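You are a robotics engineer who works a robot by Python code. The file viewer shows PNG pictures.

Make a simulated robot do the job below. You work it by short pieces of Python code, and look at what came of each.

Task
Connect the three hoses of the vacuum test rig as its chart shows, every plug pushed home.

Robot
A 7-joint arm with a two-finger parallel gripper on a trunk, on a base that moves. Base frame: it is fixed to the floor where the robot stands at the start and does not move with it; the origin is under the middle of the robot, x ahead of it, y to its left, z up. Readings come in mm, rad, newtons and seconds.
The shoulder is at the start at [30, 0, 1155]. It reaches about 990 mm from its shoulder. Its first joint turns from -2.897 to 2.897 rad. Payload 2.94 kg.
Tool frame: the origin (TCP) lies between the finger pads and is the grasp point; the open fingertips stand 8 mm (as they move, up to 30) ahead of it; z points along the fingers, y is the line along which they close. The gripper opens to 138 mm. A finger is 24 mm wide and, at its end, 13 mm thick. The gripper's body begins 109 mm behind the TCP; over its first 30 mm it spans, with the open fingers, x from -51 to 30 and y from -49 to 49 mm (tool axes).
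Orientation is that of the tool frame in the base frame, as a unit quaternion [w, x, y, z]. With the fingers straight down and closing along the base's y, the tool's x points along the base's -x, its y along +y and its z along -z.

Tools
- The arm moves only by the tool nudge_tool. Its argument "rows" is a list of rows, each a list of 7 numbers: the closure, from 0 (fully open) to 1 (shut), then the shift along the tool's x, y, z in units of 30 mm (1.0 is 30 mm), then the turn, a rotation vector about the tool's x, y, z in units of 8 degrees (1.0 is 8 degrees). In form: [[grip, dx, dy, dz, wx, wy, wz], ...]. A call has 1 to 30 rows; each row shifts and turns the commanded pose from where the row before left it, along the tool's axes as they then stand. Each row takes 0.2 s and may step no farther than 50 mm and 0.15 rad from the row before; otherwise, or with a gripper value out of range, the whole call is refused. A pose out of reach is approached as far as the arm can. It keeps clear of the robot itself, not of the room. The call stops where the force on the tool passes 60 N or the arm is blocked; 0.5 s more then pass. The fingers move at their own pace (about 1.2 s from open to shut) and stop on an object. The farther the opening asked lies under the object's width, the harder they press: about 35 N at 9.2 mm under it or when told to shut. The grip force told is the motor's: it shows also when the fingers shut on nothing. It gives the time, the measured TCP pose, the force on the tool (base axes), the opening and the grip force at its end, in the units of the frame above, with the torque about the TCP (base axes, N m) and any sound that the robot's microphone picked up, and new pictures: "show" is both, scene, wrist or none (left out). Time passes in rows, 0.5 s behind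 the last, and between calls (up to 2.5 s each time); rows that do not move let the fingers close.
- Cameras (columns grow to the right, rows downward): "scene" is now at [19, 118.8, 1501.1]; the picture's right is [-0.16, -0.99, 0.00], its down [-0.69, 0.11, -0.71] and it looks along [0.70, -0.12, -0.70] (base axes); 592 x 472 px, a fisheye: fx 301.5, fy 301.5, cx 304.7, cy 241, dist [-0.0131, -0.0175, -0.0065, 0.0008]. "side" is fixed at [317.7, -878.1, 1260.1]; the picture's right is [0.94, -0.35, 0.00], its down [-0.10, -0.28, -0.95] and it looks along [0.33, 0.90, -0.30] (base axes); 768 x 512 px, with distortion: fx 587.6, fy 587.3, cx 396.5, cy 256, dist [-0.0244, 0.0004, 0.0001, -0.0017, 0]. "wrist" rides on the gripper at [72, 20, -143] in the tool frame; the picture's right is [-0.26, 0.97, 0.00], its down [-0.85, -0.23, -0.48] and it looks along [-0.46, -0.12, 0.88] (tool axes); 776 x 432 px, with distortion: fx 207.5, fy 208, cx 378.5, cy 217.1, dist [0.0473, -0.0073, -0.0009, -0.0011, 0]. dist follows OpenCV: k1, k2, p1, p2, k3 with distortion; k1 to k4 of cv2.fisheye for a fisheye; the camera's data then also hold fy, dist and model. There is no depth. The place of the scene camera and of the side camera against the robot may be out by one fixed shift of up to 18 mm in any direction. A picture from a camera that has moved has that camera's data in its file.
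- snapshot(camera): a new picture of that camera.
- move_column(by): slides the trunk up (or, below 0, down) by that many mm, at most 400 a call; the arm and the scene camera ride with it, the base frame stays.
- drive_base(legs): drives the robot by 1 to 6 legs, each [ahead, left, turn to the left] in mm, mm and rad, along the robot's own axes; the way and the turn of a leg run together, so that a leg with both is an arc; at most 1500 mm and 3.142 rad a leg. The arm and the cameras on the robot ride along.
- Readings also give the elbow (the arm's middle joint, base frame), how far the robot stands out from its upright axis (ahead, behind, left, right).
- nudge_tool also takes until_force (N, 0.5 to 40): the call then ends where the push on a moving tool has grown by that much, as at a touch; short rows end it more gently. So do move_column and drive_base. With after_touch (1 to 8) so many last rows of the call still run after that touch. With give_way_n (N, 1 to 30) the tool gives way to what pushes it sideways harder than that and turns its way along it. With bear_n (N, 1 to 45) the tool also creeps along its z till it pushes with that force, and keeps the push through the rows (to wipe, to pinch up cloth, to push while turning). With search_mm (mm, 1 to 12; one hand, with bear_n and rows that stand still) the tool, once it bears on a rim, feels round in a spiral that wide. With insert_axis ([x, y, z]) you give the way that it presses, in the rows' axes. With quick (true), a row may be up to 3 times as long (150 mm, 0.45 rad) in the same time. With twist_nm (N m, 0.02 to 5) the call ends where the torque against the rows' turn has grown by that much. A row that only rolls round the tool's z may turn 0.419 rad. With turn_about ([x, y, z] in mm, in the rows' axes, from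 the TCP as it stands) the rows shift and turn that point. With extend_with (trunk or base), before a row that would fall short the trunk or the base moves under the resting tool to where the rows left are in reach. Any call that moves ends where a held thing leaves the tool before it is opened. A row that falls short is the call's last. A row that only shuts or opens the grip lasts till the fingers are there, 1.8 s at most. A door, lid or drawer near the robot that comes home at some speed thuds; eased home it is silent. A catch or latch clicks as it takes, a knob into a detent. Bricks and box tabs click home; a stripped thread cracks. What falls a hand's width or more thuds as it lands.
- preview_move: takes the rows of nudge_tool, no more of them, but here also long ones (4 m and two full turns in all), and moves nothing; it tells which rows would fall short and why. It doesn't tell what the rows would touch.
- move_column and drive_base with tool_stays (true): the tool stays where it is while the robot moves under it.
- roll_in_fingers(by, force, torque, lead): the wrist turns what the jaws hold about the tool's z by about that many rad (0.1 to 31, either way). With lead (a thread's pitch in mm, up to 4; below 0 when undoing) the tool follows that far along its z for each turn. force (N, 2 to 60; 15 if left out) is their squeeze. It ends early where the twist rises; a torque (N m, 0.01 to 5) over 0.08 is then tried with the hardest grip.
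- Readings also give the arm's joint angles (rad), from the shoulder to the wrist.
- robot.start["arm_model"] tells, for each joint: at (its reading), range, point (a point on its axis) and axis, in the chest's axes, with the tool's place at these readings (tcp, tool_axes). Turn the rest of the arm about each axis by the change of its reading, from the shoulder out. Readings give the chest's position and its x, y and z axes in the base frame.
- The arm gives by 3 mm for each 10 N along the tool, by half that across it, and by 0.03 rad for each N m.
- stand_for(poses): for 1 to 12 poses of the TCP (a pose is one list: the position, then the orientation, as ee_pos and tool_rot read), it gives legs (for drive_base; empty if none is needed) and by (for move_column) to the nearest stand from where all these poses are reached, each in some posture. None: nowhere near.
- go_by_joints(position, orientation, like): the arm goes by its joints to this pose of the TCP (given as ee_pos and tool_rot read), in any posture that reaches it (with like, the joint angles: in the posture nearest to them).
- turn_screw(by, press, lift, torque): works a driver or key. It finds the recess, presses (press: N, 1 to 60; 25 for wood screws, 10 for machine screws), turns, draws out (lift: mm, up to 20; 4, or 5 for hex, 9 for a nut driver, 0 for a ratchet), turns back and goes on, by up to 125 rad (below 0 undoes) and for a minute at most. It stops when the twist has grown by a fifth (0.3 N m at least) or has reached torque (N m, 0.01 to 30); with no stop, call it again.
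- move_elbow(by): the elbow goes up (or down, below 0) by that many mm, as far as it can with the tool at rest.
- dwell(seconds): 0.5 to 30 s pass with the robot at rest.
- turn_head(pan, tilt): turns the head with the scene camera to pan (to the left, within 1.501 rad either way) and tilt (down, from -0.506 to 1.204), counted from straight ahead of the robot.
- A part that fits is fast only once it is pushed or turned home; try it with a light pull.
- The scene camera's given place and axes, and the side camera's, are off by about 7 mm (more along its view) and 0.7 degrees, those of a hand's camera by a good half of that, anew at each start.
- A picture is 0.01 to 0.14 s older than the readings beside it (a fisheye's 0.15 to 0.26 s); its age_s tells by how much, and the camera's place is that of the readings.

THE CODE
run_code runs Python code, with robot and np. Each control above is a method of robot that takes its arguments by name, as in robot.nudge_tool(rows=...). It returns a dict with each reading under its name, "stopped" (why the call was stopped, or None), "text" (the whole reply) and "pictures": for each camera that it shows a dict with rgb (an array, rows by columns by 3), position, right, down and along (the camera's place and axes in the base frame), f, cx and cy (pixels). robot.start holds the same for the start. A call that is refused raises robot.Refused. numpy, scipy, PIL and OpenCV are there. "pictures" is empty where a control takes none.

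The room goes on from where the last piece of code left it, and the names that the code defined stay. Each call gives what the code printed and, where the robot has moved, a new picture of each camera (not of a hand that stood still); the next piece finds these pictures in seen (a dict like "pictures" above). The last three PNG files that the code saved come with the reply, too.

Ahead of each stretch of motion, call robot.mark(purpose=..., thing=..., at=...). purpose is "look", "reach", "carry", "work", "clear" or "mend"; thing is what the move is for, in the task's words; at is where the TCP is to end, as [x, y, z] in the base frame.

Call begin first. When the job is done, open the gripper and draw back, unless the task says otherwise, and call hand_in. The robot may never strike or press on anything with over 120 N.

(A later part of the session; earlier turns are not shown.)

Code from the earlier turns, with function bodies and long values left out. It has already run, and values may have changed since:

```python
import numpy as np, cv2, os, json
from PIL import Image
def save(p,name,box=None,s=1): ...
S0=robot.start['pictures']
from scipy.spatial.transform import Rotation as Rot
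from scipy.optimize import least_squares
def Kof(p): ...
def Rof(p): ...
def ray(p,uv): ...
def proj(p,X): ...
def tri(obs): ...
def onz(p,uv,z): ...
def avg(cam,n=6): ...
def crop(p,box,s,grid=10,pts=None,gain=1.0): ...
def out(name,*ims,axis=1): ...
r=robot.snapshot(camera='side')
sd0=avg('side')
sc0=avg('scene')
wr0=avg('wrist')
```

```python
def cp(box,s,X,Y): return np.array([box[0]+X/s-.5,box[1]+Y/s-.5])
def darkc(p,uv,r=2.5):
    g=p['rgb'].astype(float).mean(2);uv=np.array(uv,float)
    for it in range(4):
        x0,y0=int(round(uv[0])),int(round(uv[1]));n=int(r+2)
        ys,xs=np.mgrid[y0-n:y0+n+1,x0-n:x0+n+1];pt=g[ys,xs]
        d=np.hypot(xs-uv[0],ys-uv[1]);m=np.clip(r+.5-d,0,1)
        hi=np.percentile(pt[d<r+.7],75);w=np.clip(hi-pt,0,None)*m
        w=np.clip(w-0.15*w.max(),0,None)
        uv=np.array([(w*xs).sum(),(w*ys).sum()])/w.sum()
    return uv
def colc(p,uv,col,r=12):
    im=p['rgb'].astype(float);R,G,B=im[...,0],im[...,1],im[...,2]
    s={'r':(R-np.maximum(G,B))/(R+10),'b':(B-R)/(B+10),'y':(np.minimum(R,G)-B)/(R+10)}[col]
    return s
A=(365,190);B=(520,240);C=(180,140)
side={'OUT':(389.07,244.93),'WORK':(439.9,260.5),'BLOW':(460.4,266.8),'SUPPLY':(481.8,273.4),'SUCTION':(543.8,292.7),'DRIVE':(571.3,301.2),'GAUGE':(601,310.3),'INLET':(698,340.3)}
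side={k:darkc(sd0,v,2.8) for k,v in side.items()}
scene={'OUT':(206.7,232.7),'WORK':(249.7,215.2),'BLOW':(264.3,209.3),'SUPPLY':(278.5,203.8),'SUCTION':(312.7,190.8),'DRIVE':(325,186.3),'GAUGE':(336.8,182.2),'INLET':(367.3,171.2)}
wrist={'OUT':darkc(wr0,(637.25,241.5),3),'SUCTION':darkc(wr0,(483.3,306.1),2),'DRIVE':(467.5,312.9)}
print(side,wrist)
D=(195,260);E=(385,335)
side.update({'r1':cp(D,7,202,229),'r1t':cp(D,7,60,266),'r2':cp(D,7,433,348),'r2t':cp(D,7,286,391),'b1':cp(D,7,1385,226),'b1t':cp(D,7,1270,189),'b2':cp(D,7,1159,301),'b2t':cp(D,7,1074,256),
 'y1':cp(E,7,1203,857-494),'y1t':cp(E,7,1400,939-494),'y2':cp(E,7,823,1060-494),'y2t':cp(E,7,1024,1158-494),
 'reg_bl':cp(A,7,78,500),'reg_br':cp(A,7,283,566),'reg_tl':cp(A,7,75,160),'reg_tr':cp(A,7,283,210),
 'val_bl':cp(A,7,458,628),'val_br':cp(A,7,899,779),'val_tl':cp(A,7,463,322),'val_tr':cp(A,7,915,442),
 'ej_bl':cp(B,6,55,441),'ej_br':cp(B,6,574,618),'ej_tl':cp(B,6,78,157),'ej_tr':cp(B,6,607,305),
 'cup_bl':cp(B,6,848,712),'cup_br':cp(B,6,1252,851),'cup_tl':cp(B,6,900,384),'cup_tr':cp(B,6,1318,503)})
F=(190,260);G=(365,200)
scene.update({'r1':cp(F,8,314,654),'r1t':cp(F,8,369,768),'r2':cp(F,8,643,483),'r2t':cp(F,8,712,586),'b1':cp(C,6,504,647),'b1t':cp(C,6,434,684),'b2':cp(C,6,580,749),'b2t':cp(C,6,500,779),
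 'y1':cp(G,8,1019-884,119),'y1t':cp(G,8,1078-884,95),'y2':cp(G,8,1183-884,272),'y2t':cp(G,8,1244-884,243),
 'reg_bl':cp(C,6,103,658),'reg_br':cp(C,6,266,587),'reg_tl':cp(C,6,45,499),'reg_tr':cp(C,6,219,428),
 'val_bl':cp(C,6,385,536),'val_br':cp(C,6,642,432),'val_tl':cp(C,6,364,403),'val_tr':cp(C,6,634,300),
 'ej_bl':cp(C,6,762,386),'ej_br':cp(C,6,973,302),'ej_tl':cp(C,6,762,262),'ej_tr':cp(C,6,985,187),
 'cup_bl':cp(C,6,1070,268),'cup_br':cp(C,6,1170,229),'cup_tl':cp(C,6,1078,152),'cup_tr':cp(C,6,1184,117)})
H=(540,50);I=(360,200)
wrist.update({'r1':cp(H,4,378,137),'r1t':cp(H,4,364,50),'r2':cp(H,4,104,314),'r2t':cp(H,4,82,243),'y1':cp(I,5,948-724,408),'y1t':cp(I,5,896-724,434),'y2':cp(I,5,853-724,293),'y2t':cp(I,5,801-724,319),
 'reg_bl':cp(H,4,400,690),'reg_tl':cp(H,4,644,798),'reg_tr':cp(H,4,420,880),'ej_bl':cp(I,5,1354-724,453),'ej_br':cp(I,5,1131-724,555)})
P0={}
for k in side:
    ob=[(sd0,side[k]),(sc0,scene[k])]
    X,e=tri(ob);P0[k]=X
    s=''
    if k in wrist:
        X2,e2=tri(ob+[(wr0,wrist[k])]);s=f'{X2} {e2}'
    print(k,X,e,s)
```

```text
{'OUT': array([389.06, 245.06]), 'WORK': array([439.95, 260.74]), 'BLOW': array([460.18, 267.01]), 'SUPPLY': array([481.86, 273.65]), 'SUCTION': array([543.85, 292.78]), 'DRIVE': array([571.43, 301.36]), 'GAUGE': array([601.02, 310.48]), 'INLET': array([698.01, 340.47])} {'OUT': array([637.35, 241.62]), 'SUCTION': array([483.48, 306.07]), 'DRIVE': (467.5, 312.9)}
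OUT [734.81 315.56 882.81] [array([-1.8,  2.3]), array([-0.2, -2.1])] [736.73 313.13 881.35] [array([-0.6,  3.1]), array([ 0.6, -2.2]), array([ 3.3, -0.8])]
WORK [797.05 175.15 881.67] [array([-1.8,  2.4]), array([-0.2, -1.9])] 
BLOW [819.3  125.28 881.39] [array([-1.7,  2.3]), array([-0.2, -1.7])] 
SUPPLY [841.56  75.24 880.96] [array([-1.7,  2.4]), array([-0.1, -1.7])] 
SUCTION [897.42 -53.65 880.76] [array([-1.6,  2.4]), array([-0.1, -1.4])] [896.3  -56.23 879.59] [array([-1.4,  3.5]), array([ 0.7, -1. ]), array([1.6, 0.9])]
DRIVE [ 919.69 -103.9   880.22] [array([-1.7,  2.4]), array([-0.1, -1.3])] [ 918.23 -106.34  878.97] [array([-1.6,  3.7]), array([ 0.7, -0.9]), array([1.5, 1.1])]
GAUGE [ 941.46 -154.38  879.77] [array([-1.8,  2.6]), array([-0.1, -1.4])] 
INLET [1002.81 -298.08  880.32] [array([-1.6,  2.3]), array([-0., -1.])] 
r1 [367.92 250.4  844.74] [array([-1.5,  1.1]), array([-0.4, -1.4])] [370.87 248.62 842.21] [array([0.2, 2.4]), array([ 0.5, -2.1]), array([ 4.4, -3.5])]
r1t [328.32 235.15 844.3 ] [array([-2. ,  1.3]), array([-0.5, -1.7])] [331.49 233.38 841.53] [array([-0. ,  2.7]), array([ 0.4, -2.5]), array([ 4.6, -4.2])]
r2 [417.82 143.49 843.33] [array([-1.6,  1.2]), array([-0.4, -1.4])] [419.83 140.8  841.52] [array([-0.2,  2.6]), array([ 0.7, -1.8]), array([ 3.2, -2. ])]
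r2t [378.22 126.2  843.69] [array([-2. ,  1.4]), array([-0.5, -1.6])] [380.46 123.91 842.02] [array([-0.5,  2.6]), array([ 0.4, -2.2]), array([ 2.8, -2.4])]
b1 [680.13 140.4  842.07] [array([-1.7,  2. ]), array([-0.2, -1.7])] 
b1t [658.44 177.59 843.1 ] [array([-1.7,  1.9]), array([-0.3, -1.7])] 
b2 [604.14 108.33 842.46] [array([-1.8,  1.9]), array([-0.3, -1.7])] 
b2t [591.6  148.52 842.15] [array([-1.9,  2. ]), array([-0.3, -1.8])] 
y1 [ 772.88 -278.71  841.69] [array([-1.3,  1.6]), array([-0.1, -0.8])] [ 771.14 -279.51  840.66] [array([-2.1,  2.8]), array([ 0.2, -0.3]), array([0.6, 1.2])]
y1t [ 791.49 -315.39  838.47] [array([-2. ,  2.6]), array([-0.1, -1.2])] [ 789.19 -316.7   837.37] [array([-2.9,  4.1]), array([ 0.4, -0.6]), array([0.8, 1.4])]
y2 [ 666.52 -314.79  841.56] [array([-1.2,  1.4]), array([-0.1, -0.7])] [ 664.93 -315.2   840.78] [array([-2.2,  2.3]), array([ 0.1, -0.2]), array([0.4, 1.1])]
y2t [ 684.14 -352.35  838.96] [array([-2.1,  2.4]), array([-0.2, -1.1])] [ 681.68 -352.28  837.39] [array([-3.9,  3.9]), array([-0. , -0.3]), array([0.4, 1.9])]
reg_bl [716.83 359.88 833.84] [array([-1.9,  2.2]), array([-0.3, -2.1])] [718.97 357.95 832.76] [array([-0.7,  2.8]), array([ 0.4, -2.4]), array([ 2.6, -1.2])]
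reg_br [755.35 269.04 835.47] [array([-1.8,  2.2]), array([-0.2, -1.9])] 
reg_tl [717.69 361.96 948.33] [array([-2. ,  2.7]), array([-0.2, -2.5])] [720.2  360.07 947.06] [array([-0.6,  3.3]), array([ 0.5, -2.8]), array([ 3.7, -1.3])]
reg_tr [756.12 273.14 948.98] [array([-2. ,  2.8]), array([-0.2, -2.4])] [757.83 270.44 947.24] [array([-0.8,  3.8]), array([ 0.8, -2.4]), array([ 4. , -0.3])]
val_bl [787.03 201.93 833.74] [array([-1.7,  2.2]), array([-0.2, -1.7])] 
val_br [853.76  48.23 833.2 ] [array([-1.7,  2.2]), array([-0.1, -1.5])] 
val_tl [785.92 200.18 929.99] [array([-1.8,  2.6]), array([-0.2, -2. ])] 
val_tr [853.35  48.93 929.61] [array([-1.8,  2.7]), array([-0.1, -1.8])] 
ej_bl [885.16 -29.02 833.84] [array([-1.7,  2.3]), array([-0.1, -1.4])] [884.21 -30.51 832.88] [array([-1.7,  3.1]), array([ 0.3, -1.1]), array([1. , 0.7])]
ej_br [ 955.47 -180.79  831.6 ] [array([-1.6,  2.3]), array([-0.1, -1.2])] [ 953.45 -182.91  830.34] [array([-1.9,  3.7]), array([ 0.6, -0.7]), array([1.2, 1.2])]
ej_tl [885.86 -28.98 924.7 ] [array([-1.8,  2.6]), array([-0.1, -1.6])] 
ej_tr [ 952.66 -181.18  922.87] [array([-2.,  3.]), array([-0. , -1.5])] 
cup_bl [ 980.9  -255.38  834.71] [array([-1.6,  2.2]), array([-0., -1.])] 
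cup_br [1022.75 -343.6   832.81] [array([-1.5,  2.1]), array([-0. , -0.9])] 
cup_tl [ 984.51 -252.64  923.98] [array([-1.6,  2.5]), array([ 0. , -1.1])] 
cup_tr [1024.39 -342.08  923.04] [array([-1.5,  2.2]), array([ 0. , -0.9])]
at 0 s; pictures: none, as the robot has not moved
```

```python
PN=['OUT','WORK','BLOW','SUPPLY','SUCTION','DRIVE','GAUGE','INLET']
Q=np.array([P0[k] for k in PN]);u=np.linalg.svd(Q[:,:2]-Q[:,:2].mean(0))[2][0]
if u[1]<0:u=-u
L=np.array([u[0],u[1],0]);N=np.array([u[1],-u[0],0]);Z=np.array([0,0,1.])
YAW=np.arctan2(N[1],N[0]);print(np.degrees(YAW))
def nl(X): X=np.array(X);return np.array([X@N,X@L,X[...,2]]).T
def W(n,l,z): return n*N+l*L+z*Z
for k in P0: print(k,nl(P0[k]))
print('edge',[nl(onz(sd0,q,833)) for q in [(172,292),(300,375),(400,440),(480,492)]])
print('edge sc',[nl(onz(sc0,q,833)) for q in [(204,379),(299,331),(400,273),(472,226),(151,219),(366,148)]])
for nm,a,b in [('chart_tl',(450,54),(186,96)),('chart_tr',(746,49),(344.5,67)),('chart_bl',(447,200),(205,183)),('chart_br',(713,256),(340,141)),('knob',(400.5,197),(196,200.5)),('muffler',(608,254.5),(328.5,159.5)),('cup',(716,284),(363,151))]:
    X,e=tri([(sd0,a),(sc0,b)]);print(nm,nl(X),e)
hose={'r':[(225,334),(216,318),(210,306),(207,298),(204,292),(205,285),(212,278.5),(222,274),(229,272),(236,274),(243,283),(249,288),(256,299),(265,313)],
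'b':[(270,244),(285,237),(300,230),(312,224),(320,224.5),(328,230),(332,239),(328,245),(318,251),(300,256),(283,261.5)],
'y':[(375,217.5),(365,223),(355,226.5),(340,235),(336,241),(335.5,247),(342,253),(353,258.5),(362,257.5),(378,248),(397,237)]}
for k,v in hose.items():
    X=np.array([onz(sc0,q,838) for q in v]);print(k,np.linalg.norm(np.diff(X,axis=0),axis=1).sum());print(nl(X)[:,:2].round().tolist())
print(robot.start['ee_pos'],robot.start['tool_rot'],robot.start['robot x, y, heading'])
```

```text
23.607733947862418
OUT [799.68  -5.12 882.81]
WORK [ 800.49 -158.71  881.67]
BLOW [ 800.9  -213.31  881.39]
SUPPLY [ 801.26 -268.07  880.96]
SUCTION [ 800.83 -408.55  880.76]
DRIVE [ 801.11 -463.52  880.22]
GAUGE [ 800.84 -518.49  879.77]
INLET [ 799.51 -674.73  880.32]
r1 [437.4   82.1  844.74]
r1t [395.01  83.98 844.3 ]
r2 [440.32 -35.85 843.33]
r2t [397.11 -35.83 843.69]
b1 [ 679.44 -143.73  842.07]
b1t [ 674.45 -100.96  843.1 ]
b2 [ 596.96 -142.68  842.46]
b2t [ 601.57 -100.83  842.15]
y1 [ 596.58 -564.9   841.69]
y1t [ 598.95 -605.96  838.47]
y2 [ 484.67 -555.37  841.56]
y2t [ 485.78 -596.84  838.96]
reg_bl [800.96  42.69 833.84]
reg_br [799.88 -55.98 835.47]
reg_tl [802.58  44.25 948.33]
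reg_tr [802.23 -52.52 948.98]
val_bl [ 802.03 -130.15  833.74]
val_br [ 801.62 -297.71  833.2 ]
val_tl [ 800.31 -131.31  929.99]
val_tr [ 801.53 -296.91  929.61]
ej_bl [ 799.45 -381.08  833.84]
ej_br [ 803.11 -548.3   831.6 ]
ej_tl [ 800.12 -381.32  924.7 ]
ej_tr [ 800.37 -547.53  922.87]
cup_bl [ 796.53 -626.83  834.71]
cup_br [ 799.55 -724.42  832.81]
cup_tl [ 800.94 -625.77  923.98]
cup_tr [ 801.66 -723.69  923.04]
edge [array([381.78, 187.64, 833.  ]), array([ 371.88, -275.68,  833.  ]), array([ 366.53, -492.94,  833.  ]), array([ 363.16, -619.  ,  833.  ])]
edge sc [array([376.07, 180.94, 833.  ]), array([375.05, -82.44, 833.  ]), array([ 368.75, -430.67,  833.  ]), array([ 359.86, -841.34,  833.  ]), array([1052.51,  158.76,  833.  ]), array([1021.03, -878.22,  833.  ])]
chart_tl [ 930.51  -59.06 1287.92] [array([-1.5,  4.2]), array([ 0.2, -3. ])]
chart_tr [ 933.51 -634.75 1287.83] [array([-2.2,  5.1]), array([ 0.4, -1.8])]
chart_bl [928.64 -62.87 976.64] [array([-1.2,  1.9]), array([-0.1, -1.5])]
chart_br [ 936.16 -634.54  970.14] [array([-2. ,  3.2]), array([ 0.1, -1.4])]
knob [835.77  -5.41 987.38] [array([-1.5,  2.3]), array([-0.2, -2. ])]
muffler [ 837.76 -502.29  965.18] [array([-1.6,  2.6]), array([ 0. , -1.3])]
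cup [ 837.33 -674.41  957.72] [array([-2.1,  3.3]), array([ 0.1, -1.4])]
r 445.00373876797784
[[461.0, 82.0], [516.0, 84.0], [560.0, 84.0], [589.0, 82.0], [613.0, 82.0], [635.0, 70.0], [646.0, 43.0], [646.0, 11.0], [642.0, -10.0], [624.0, -25.0], [584.0, -29.0], [559.0, -35.0], [516.0, -35.0], [464.0, -35.0]]
b 453.3599547192384
[[678.0, -166.0], [680.0, -222.0], [682.0, -279.0], [685.0, -329.0], [669.0, -350.0], [632.0, -356.0], [591.0, -342.0], [577.0, -316.0], [572.0, -275.0], [585.0, -218.0], [593.0, -164.0]]
y 474.30570655683965
[[596.0, -534.0], [593.0, -484.0], [597.0, -443.0], [592.0, -375.0], [577.0, -347.0], [557.0, -330.0], [526.0, -331.0], [490.0, -345.0], [478.0, -371.0], [480.0, -440.0], [482.0, -530.0]]
[341.4, -248.0, 1183.2] [0.0, 0.0, 1.0, 0.0] [-2.2, 0.2, -0.002]
at 0 s; pictures: none, as the robot has not moved
```

```python
AM=robot.start['arm_model']
q0=np.array(AM['at']);RNG=np.array(AM['range']);PT=np.array(AM['point']);AX=np.array(AM['axis']);AX/=np.linalg.norm(AX,axis=1)[:,None]
R0=np.array(AM['tool_axes']).T;T0=np.array(AM['tcp'])
def fk(q,full=False):
    R=np.eye(3);t=np.zeros(3);pts=[]
    for i in range(7):
        pts.append(R@PT[i]+t)
        Ri=Rot.from_rotvec(AX[i]*(q[i]-q0[i])).as_matrix()
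        t=t+R@(PT[i]-Ri@PT[i]);R=R@Ri
    if full: return R@T0+t,R@R0,np.array(pts)
    return R@T0+t,R@R0
def toolR(yaw,tilt):
    d=np.array([np.cos(yaw),np.sin(yaw),0]);y=np.array([-np.sin(yaw),np.cos(yaw),0])
    z=-Z*np.cos(tilt)+d*np.sin(tilt);return np.array([np.cross(y,z),y,z]).T
def ik(p,R,base,qi,w=0.02):
    bx,by,h,cz=base;Rb=Rot.from_euler('z',h).as_matrix()
    pl=Rb.T@(p-np.array([bx,by,cz]));Rl=Rb.T@R
    def f(q):
        a,b=fk(q);return np.r_[(a-pl)/10,Rot.from_matrix(b@Rl.T).as_rotvec()*30,w*(q-qi)]
    s=least_squares(f,np.clip(qi,RNG[:,0]+.051,RNG[:,1]-.051),bounds=(RNG[:,0]+.05,RNG[:,1]-.05))
    return s.x,np.linalg.norm(s.fun[:6])
def quat(R):
    x,y,z,w=Rot.from_matrix(R).as_quat();return [w,x,y,z]
def q2R(q): return Rot.from_quat([q[1],q[2],q[3],q[0]]).as_matrix()
for bn,bl in [(60,-300),(60,-340)]:
  b=W(bn,bl,0);base=(b[0],b[1],YAW,1154.5)
  for tilt in (20,25,30):
    print('stand',bn,bl,'tilt',tilt)
    t=np.radians(tilt)
    for k,dy in [('OUT',0),('SUPPLY',0),('INLET',0),('b1',95),('b2',85),('y1',-88),('y2',-88),('r1',178),('r2',180)]:
        R=toolR(YAW+np.radians(dy),t);p=P0[k]-(N*15 if dy==0 else 0)-R[:,2]*22
        qi=q0.copy();qi[6]=np.clip(-0.3-np.radians(dy),-2.9,2.9)
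        q,e=ik(p,R,base,qi);print('  ',k,q,round(e,2))
```

```text
stand 60 -300 tilt 20
   OUT [-0.6   1.12 -0.31  0.95  0.15  0.79  0.41] 0.0
   SUPPLY [-0.17  0.91 -0.18  1.35  0.23  0.55 -0.09] 0.0
   INLET [ 0.53  1.3  -0.11  0.54  0.34  1.02 -0.69] 0.0
   b1 [-0.1   0.98 -0.01  1.33  0.46  0.89 -1.87] 0.0
   b2 [-0.05  0.77  0.08  1.77  0.53  0.6  -1.81] 0.0
   y1 [ 0.03  0.87 -0.39  1.66 -0.07  0.55  1.32] 0.0
   y2 [-0.02  0.7  -0.47  2.07 -0.09  0.3   1.29] 0.0
   r1 [-0.69  0.94  0.02  1.4   0.24  1.08 -2.55] 0.0
   r2 [-0.51  0.81  0.03  1.68  0.19  0.96 -2.74] 0.0
stand 60 -300 tilt 25
   OUT [-0.66  1.07 -0.35  1.09  0.15  0.63  0.43] 0.0
   SUPPLY [-0.16  0.87 -0.16  1.47  0.24  0.38 -0.11] 0.0
   INLET [ 0.57  1.2  -0.04  0.78  0.37  0.82 -0.78] 0.0
   b1 [-0.03  1.    0.03  1.32  0.52  0.91 -1.95] 0.0
   b2 [ 0.04  0.79  0.14  1.78  0.61  0.6  -1.95] 0.0
   y1 [-0.07  0.9  -0.47  1.68 -0.12  0.51  1.42] 0.0
   y2 [-0.18  0.76 -0.59  2.09 -0.09  0.25  1.37] 0.0
   r1 [-0.66  1.    0.03  1.3   0.27  1.19 -2.58] 0.0
   r2 [-0.49  0.87  0.03  1.59  0.21  1.07 -2.77] 0.0
stand 60 -300 tilt 30
   OUT [-0.73  1.04 -0.42  1.21  0.18  0.48  0.45] 0.0
   SUPPLY [-0.15  0.84 -0.13  1.57  0.24  0.22 -0.13] 0.0
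   INLET [ 0.62  1.14  0.05  0.94  0.41  0.67 -0.88] 0.0
   b1 [ 0.03  1.02  0.07  1.31  0.58  0.94 -2.03] 0.0
   b2 [ 0.13  0.82  0.19  1.79  0.7   0.61 -2.08] 0.0
   y1 [-0.18  0.94 -0.56  1.71 -0.15  0.48  1.51] 0.0
   y2 [-0.33  0.83 -0.7   2.11 -0.06  0.22  1.43] 0.0
   r1 [-0.63  1.07  0.04  1.2   0.3   1.3  -2.6 ] 0.0
   r2 [-0.47  0.93  0.03  1.5   0.23  1.19 -2.79] 0.0
stand 60 -340 tilt 20
   OUT [-0.63  1.19 -0.31  0.79  0.14  0.88  0.48] 0.0
   SUPPLY [-0.25  0.92 -0.21  1.33  0.22  0.56 -0.01] 0.0
   INLET [ 0.48  1.18 -0.1   0.79  0.33  0.89 -0.67] 0.0
   b1 [-0.16  0.99 -0.    1.3   0.46  0.88 -1.8 ] 0.0
   b2 [-0.13  0.79  0.08  1.75  0.53  0.58 -1.74] 0.0
   y1 [-0.06  0.85 -0.41  1.7  -0.07  0.55  1.39] 0.0
   y2 [-0.14  0.69 -0.5   2.11 -0.08  0.3   1.37] 0.0
   r1 [-0.74  1.    0.02  1.26  0.25  1.14 -2.49] 0.0
   r2 [-0.57  0.85  0.03  1.59  0.2   1.   -2.68] 0.0
stand 60 -340 tilt 25
   OUT [-0.69  1.13 -0.36  0.96  0.14  0.71  0.51] 0.0
   SUPPLY [-0.26  0.88 -0.2   1.45  0.23  0.4  -0.03] 0.0
   INLET [ 0.52  1.11 -0.02  0.96  0.36  0.72 -0.76] 0.0
   b1 [-0.1   1.01  0.04  1.3   0.53  0.89 -1.89] 0.0
   b2 [-0.03  0.8   0.15  1.77  0.61  0.57 -1.87] 0.0
   y1 [-0.16  0.88 -0.49  1.72 -0.12  0.52  1.49] 0.0
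   y2 [-0.3   0.75 -0.62  2.13 -0.08  0.27  1.45] 0.0
   r1 [-0.71  1.07  0.03  1.16  0.29  1.25 -2.52] 0.0
   r2 [-0.55  0.91  0.03  1.5   0.23  1.11 -2.71] 0.0
stand 60 -340 tilt 30
   OUT [-0.77  1.1  -0.43  1.09  0.15  0.55  0.53] 0.0
   SUPPLY [-0.26  0.85 -0.19  1.55  0.25  0.23 -0.05] 0.0
   INLET [ 0.59  1.06  0.08  1.09  0.38  0.57 -0.84] 0.0
   b1 [-0.03  1.03  0.08  1.3   0.59  0.91 -1.97] 0.0
   b2 [ 0.06  0.82  0.22  1.78  0.7   0.57 -2.01] 0.0
   y1 [-0.27  0.93 -0.57  1.74 -0.15  0.5   1.58] 0.0
   y2 [-0.44  0.83 -0.72  2.14 -0.05  0.25  1.51] 0.0
   r1 [-0.68  1.14  0.04  1.05  0.32  1.37 -2.53] 0.0
   r2 [-0.52  0.98  0.04  1.41  0.25  1.22 -2.73] 0.0
at 0 s; pictures: none, as the robot has not moved
```

```python
tb=W(60,-340,0);x,y,h=robot.start['robot x, y, heading'];th=YAW-h
d=Rot.from_euler('z',-h).apply(tb-np.array([x,y,0]))[:2]
V=np.array([[np.sin(th),-(1-np.cos(th))],[1-np.cos(th),np.sin(th)]])/th
leg=np.linalg.solve(V,d);print(leg,th)
robot.mark(purpose='reach',thing='blue hose plug',at=[float(v) for v in P0['b1']+[0,0,20]])
r=robot.drive_base(legs=[[float(leg[0]),float(leg[1]),float(th)]]);print(r['text'])
last=r
```

```text
[ 131.65 -323.36] 0.41403268632503853
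t: 3.4
ee_pos: [605.4, -375.1, 1184.1]
tool_rot: [0.0, -0.205, 0.979, 0.0]
ft_force: [0.3, -0.2, 0.4]
moment: [0.02, 0.01, 0.03]
gripper_width: 138.1
grasp_force: 0.0
joint angles: [0.206, 0.054, -0.487, 1.785, 0.026, 1.309, -0.698]
elbow: [271.8, -279.5, 1513.7]
trunk travel left (down, up): [-375.0, 79.0]
robot x, y, heading: [193.3, -287.3, 0.415]
stands out: [392.0, 283.0, 283.0, 341.0]
chest position: [194.5, -285.1, 1154.0]
chest axes: [[0.9163, 0.4005, 0.0002], [-0.4005, 0.9163, -0.0001], [-0.0002, 0.0, 1.0]]
head pan, tilt: [-0.162, 0.777]
at 3 s; pictures: scene, wrist, side
```

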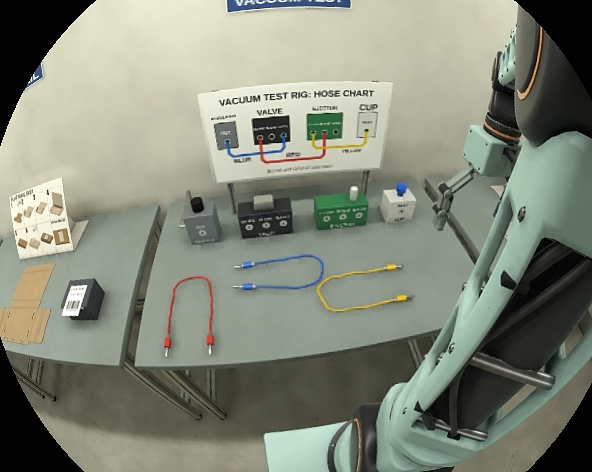

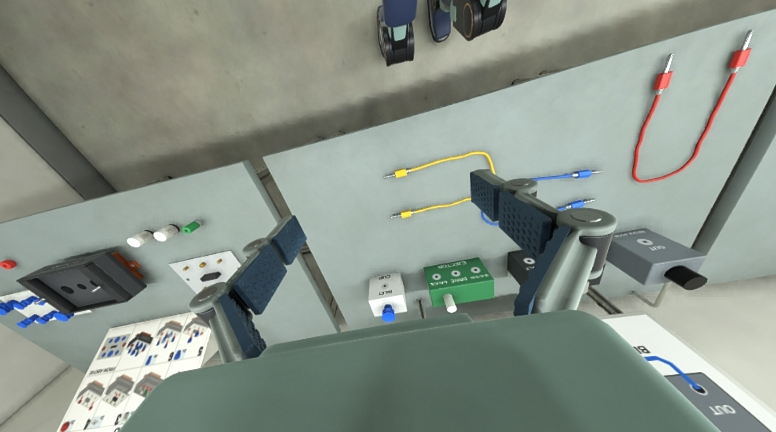

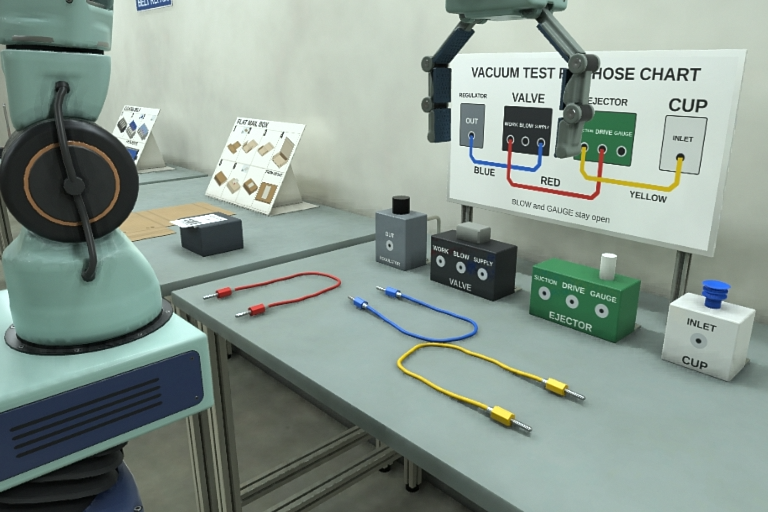

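```python
sd1=avg('side');sc1=avg('scene');wr1=avg('wrist')
for p in (sc0,sc1,wr0,wr1): print({a:b.tolist() for a,b in p.items() if a in('position','right','down','along')})
out('a.png',crop(sc1,(155,175,425,365),6))
out('b.png',crop(wr1,(360,140,620,330),6))
out('c.png',crop(wr1,(600,20,776,300),4),crop(sd1,(410,0,620,170),4))
```

```text
{'position': [19.0, 118.8, 1501.1], 'right': [-0.1613, -0.9869, 0.0], 'down': [-0.6923, 0.1131, -0.7127], 'along': [0.7033, -0.115, -0.7015]}
{'position': [162.8, -168.6, 1501.1], 'right': [0.2475, -0.9689, 0.0], 'down': [-0.6795, -0.1736, -0.7128], 'along': [0.6907, 0.1764, -0.7013]}
{'position': [270.2, -229.9, 1325.6], 'right': [0.2639, 0.9646, 0.0008], 'down': [0.8489, -0.2327, 0.4744], 'along': [0.4578, -0.1245, -0.8804]}
{'position': [530.3, -387.6, 1325.6], 'right': [-0.1477, 0.989, 0.0005], 'down': [0.8703, 0.1297, 0.4752], 'along': [0.47, 0.0706, -0.8799]}
at 3 s; pictures: a.png, b.png, c.png
```

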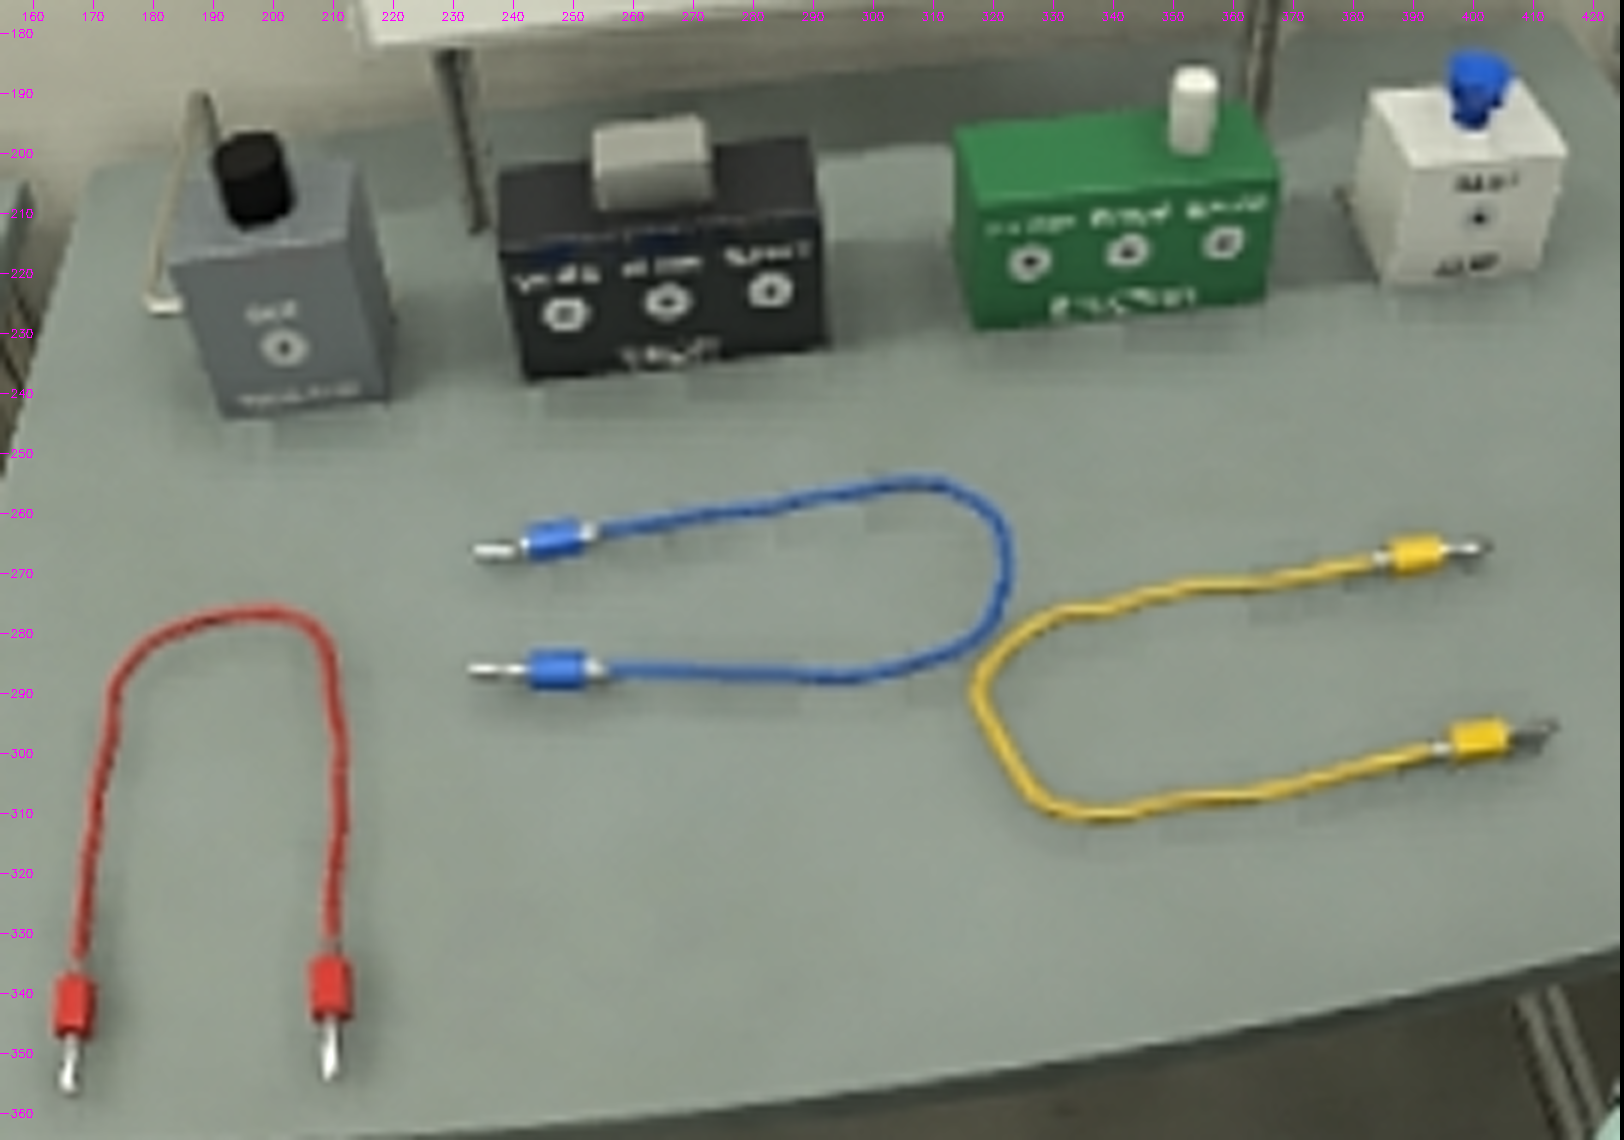

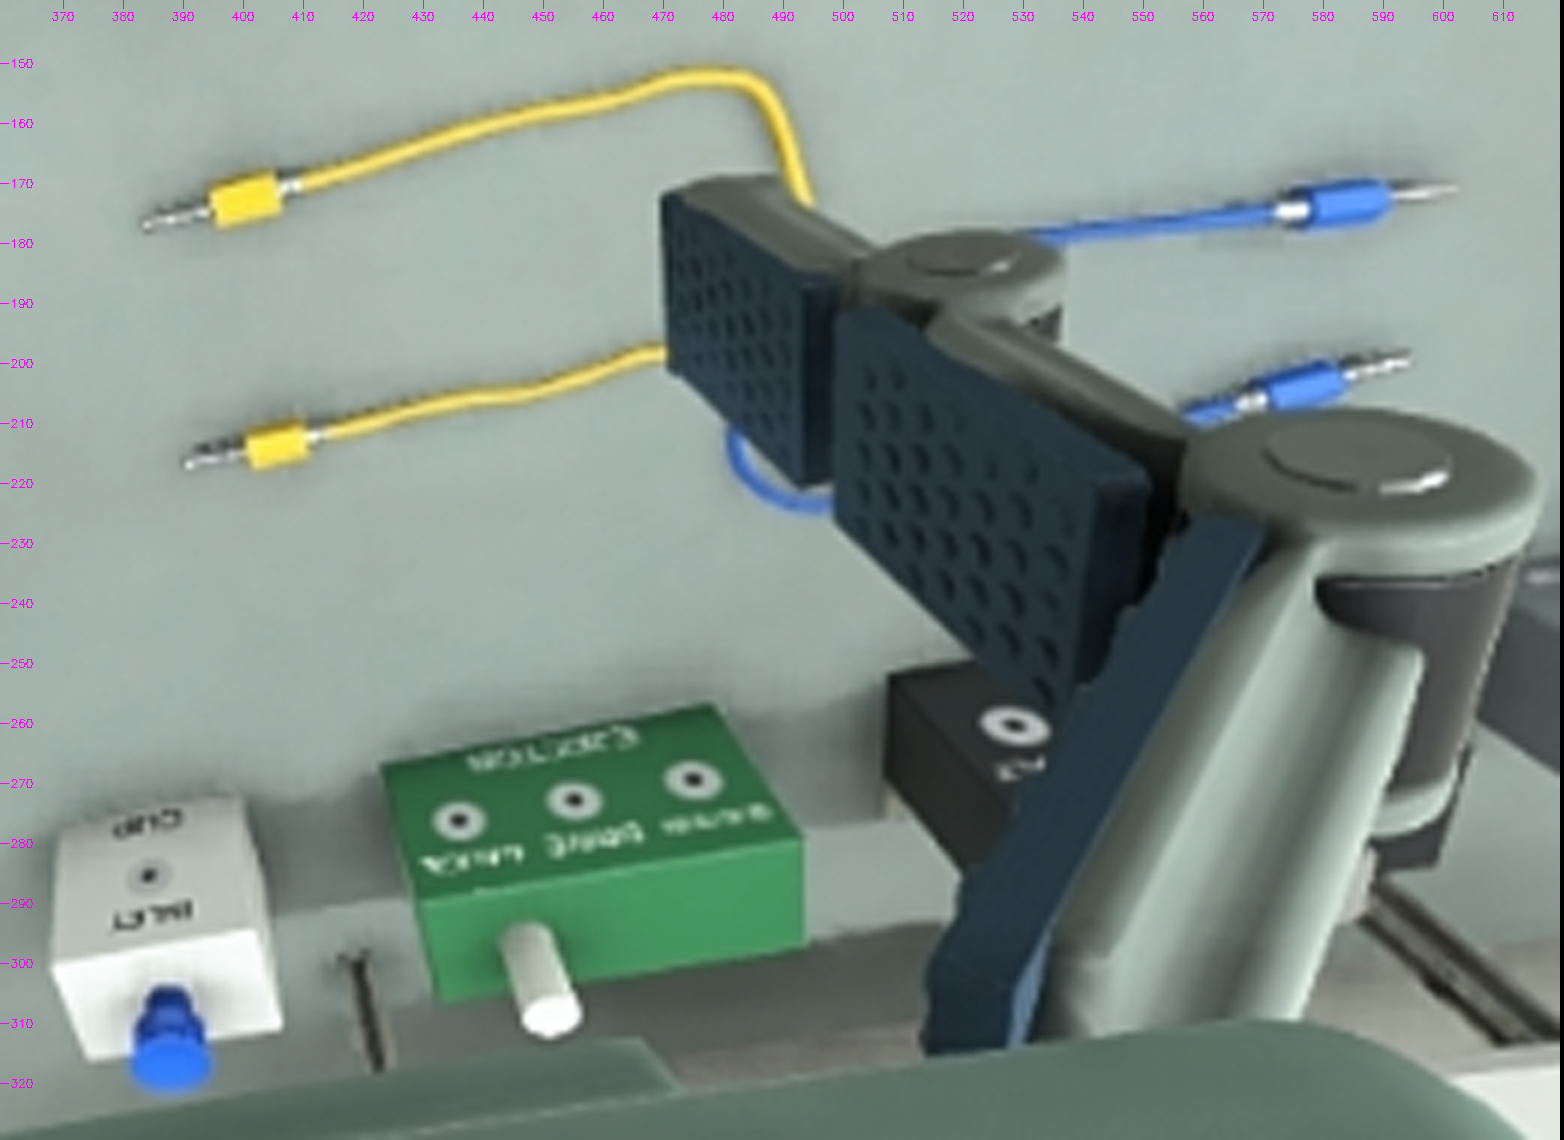

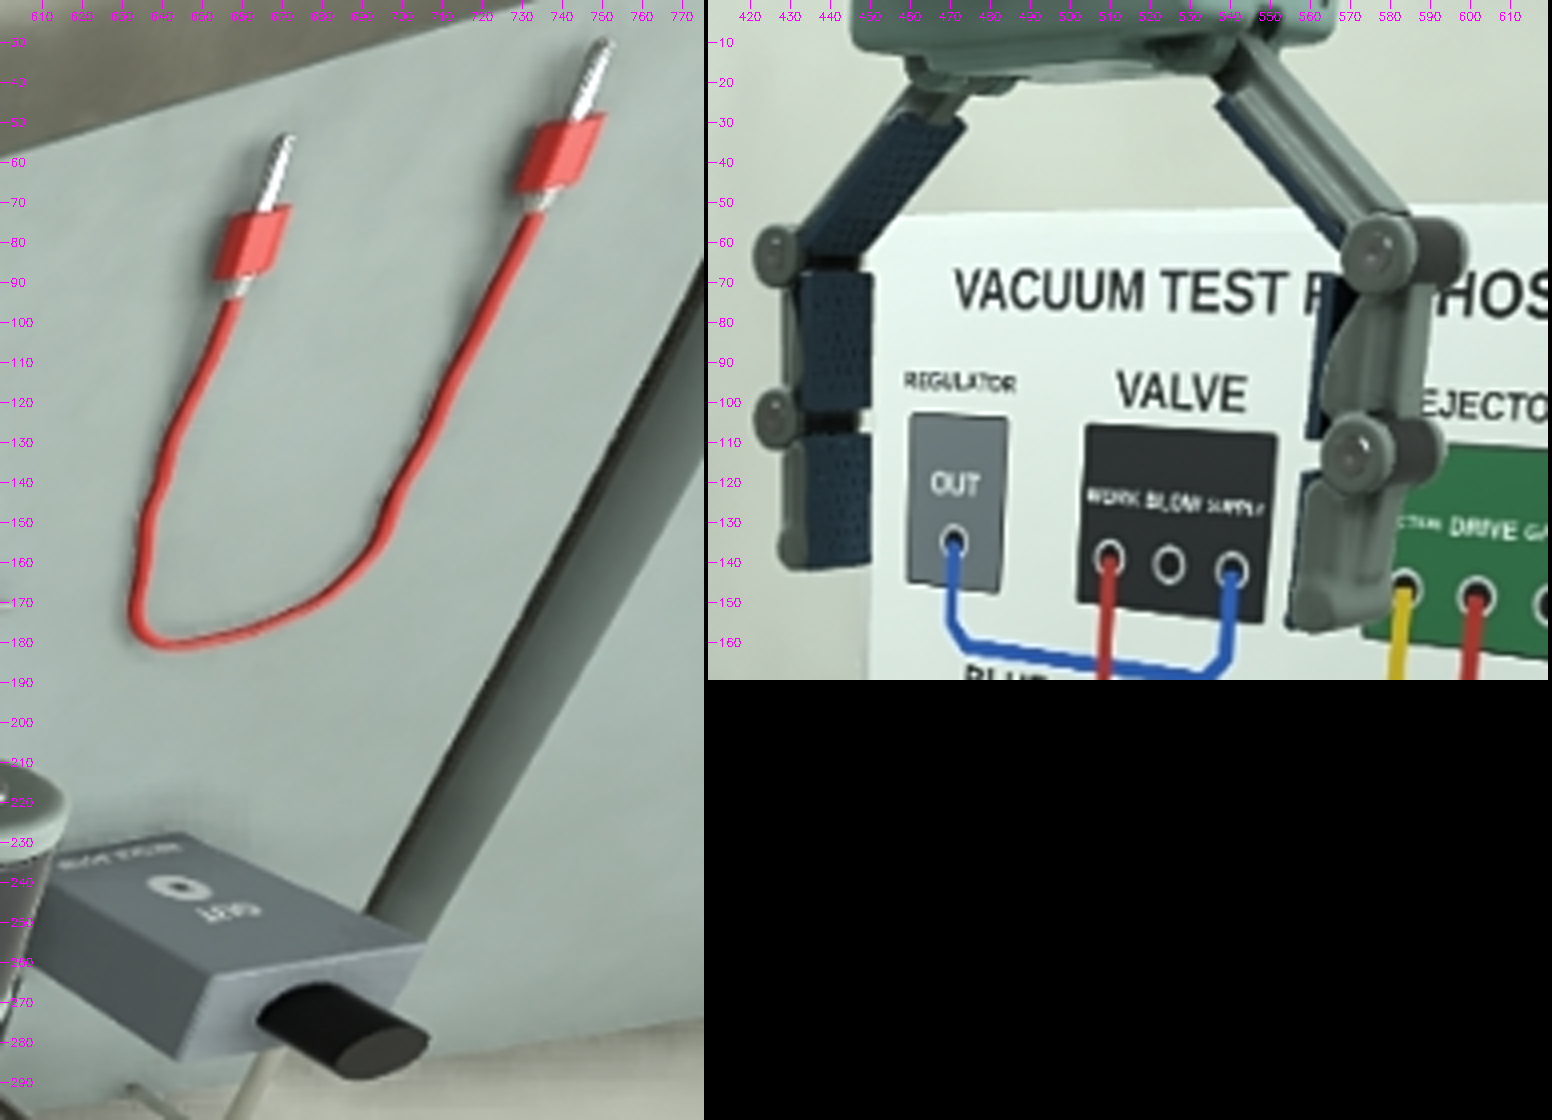

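```python
J=(155,175);K_=(360,140);M_=(600,20)
scene1={k:cp(J,6,*v) for k,v in {'OUT':(284,347),'WORK':(565,314),'BLOW':(667,302),'SUPPLY':(770,291),'SUCTION':(1029,262),'DRIVE':(1127,251),'GAUGE':(1223,243),'INLET':(1479,217),
 'r1':(74,1006),'r2':(331,987),'b1':(554,539),'b2':(558,670),'y1':(1416,554),'y2':(1479,739),'r1t':(66,1094),'r2t':(329,1082),'b1t':(474,551),'b2t':(469,669),'y1t':(1490,546),'y2t':(1557,726),
 'val_bl':(526,382),'val_br':(829,347),'ej_bl':(975,331),'ej_br':(1267,301),'ej_tr':(1281,175),'reg_bl':(224,418),'reg_br':(392,400),'cup_tr':(1567,152)}.items()}
wrist1={k:cp(K_,6,*v) for k,v in {'SUPPLY':(1014,725),'SUCTION':(693,779),'DRIVE':(574,800),'GAUGE':(459,820),'INLET':(149,875),'y2':(245,200),'y1':(277,445),'b2':(1350,204),'b1':(1304,385),
 'y2t':(141,225),'y1t':(183,464),'b2t':(1460,188),'b1t':(1411,358),'ej_bl':(714,703),'ej_br':(380,765),'ej_tl':(804,836),'ej_tr':(421,901),'val_br':(887,673),'cup_tl':(255,929),'cup_tr':(51,963)}.items()}
for k in ('SUPPLY','SUCTION','DRIVE','GAUGE','INLET'): wrist1[k]=darkc(wr1,wrist1[k],2)
wrist1.update({k:cp(M_,4,*v) for k,v in {'OUT':(180,887),'r1':(560,154),'r2':(252,243),'r1t':(606,39),'r2t':(288,133),'reg_bl':(183,832),'reg_tl':(428,941),'reg_tr':(214,975)}.items()})
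VIEWS=[('side',sd0,side),('scene',sc0,scene),('wrist',wr0,wrist),('scene',sc1,scene1),('wrist',wr1,wrist1)]
CAL={c:np.zeros(6) for c in ('side','scene','wrist')}
def fix(p,c,e=None):
    e=CAL[c] if e is None else e
    R=Rof(p);q=dict(p);q['position']=np.array(p['position'])+R.T@e[:3]
    R2=Rot.from_rotvec(e[3:]).as_matrix()@R
    q['right'],q['down'],q['along']=R2;return q
PRI={'side':np.r_[[10,10,12],[.012]*3],'scene':np.r_[[10,10,12],[.012]*3],'wrist':np.r_[[2.5,2.5,4],[.006]*3]}
PP=dict(P0);EXTRA=[]
def sig(c,k):
    s={'side':.15,'scene':.4,'wrist':.25}[c]
    return s if k in PN else (0.5 if len(k)==2 else 0.9)
def ba(verbose=True):
    global PP
    names=[k for k in PP if sum(k in v[2] for v in VIEWS)>=2];ix={k:i for i,k in enumerate(names)};cs=['side','scene','wrist']
    nv=len(VIEWS)
    def un(x): return {c:x[6*i:6*i+6] for i,c in enumerate(cs)},x[18:18+6*nv].reshape(-1,6),x[18+6*nv:].reshape(-1,3)
    def f(x,rep=False):
        cal,ve,X=un(x);r=[cal[c]/PRI[c] for c in cs]
        for j,(c,p,ob) in enumerate(VIEWS):
            ks=[k for k in ob if k in ix];q=fix(p,c,cal[c]+ve[j])
            e=proj(q,X[[ix[k] for k in ks]]).reshape(-1,2)-np.array([ob[k] for k in ks])
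            r.append((e/np.array([sig(c,k) for k in ks])[:,None]).ravel())
            s=(.01,1e-5) if c=='side' else ((1.,.001) if j<3 else (.4,.001))
            r.append(ve[j]/np.r_[[s[0]]*3,[s[1]]*3])
            if rep: print(j,c,'rms',np.sqrt((e**2).mean()).round(2),'ve',ve[j][:3],np.degrees(ve[j][3:]),{k:v.round(1).tolist() for k,v in zip(ks,e) if abs(v).max()>2.5*sig(c,k)})
        zs=X[[ix[k] for k in PN],2];r.append((zs-zs.mean())/.2)
        zs=X[[ix[k] for k in ('r1','r2','b1','b2','y1','y2')],2];r.append((zs-zs.mean())/.5)
        Q=X[[ix[k] for k in PN],:2];d=Q[0]-Q[-1];d/=np.linalg.norm(d);o=(Q-Q.mean(0))@np.array([d[1],-d[0]]);r.append(o/.3)
        for g in EXTRA: r.append(g(cal,ve,X,ix,rep))
        return np.concatenate(r)
    x0=np.r_[np.concatenate([CAL[c] for c in cs]),np.zeros(6*nv),np.array([PP[k] for k in names]).ravel()]
    s=least_squares(f,x0,loss='soft_l1',f_scale=2,x_scale='jac',max_nfev=40)
    cal,ve,X=un(s.x);CAL.update(cal);PP.update({k:X[ix[k]] for k in names})
    cov=np.linalg.inv(s.jac.T@s.jac);sd=np.sqrt(np.diag(cov))[18+6*nv:].reshape(-1,3)
    if verbose:
        f(s.x,True)
        for c in cs: print(c,cal[c][:3],np.degrees(cal[c][3:]))
        for k in names:
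            if '_' not in k: print(k,nl(PP[k]),sd[ix[k]])
        print('table z',np.mean([PP[k][2] for k in names if '_b' in k]))
ba()
# tool pose from the wrist camera's data
Rt0=toolR(0,0)
RCT=Rof(wr0)@Rt0   # camera axes in the tool frame (rows)
print(RCT)
CT=np.array([72,20,-143.])
def toolpose(w):
    R=Rof(w).T@RCT;return np.array(w['position'])-R@CT,R
print(toolpose(wr0),toolpose(wr1))
p,R=toolpose(wr1)
cs=np.array([[a,b,8] for b in(69,-69) for a in (12,-12)])@R.T+p
out('a.png',crop(wr1,(440,150,560,250),7,pts=proj(fix(wr1,'wrist'),cs)),crop(wr1,(230,195,330,295),7,pts=proj(fix(wr1,'wrist'),cs)))
out('b.png',crop(sd1,(415,90,605,170),8,pts=proj(fix(sd1,'side'),cs)))
```

```text
0 side rms 0.22 ve [-0.  0.  0.] [ 0. -0. -0.] {}
1 scene rms 0.22 ve [-0.27 -0.81  0.75] [-0.03  0.02 -0.01] {}
2 wrist rms 0.27 ve [-0.1  -0.78 -0.78] [ 0.01 -0.01  0.07] {}
3 scene rms 0.22 ve [ 0.06  0.12 -0.11] [ 0.03 -0.02  0.  ] {}
4 wrist rms 0.3 ve [0.03 0.11 0.1 ] [-0.01  0.02 -0.06] {'b2': [-1.4, -0.1]}
side [-4.8   9.1   6.66] [ 0.25 -0.13 -0.02]
scene [ 8.81  0.84 -0.97] [ 0.16  0.38 -0.48]
wrist [ 0.42 -0.12 -1.91] [-0.14  0.15  0.35]
OUT [802.23  -5.88 872.19] [2.52 2.95 4.77]
WORK [ 800.54 -160.46  872.15] [2.39 2.57 4.76]
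BLOW [ 799.94 -215.24  872.14] [2.39 2.47 4.76]
SUPPLY [ 799.37 -270.24  872.15] [2.4  2.39 4.76]
SUCTION [ 797.79 -410.07  872.16] [2.58 2.34 4.76]
DRIVE [ 797.18 -465.    872.1 ] [2.69 2.38 4.76]
GAUGE [ 796.59 -519.8   872.12] [2.82 2.45 4.76]
INLET [ 794.84 -674.59  872.14] [3.28 2.78 4.76]
r1 [439.38  81.28 832.44] [2.72 2.83 4.54]
r1t [397.41  83.34 830.84] [2.87 3.13 4.68]
r2 [440.54 -38.38 832.45] [2.49 2.45 4.53]
r2t [397.83 -37.54 831.91] [2.65 2.76 4.62]
b1 [ 678.31 -144.97  832.69] [2.39 2.53 4.59]
b1t [ 675.25 -103.96  832.54] [2.71 3.29 5.1 ]
b2 [ 596.86 -143.55  832.77] [2.28 2.44 4.58]
b2t [ 602.41 -102.26  832.05] [2.54 3.07 4.96]
y1 [ 593.6  -564.73  832.68] [2.6  2.49 4.58]
y1t [ 594.12 -606.7   831.32] [3.01 2.82 4.89]
y2 [ 481.46 -555.44  832.74] [2.48 2.47 4.55]
y2t [ 481.82 -597.26  831.49] [2.78 2.79 4.74]
table z 824.5048172728427
[[-0.26  0.96 -0.  ]
 [-0.85 -0.23 -0.47]
 [-0.46 -0.12  0.88]]
(array([ 342.2, -249.9, 1182.6]), array([[-1.,  0., -0.],
       [-0.,  1., -0.],
       [-0.,  0., -1.]])) (array([ 604.39, -376.88, 1182.67]), array([[-0.91, -0.4 ,  0.  ],
       [-0.4 ,  0.91, -0.  ],
       [-0.  , -0.  , -1.  ]]))
at 3 s; pictures: a.png, b.png
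```

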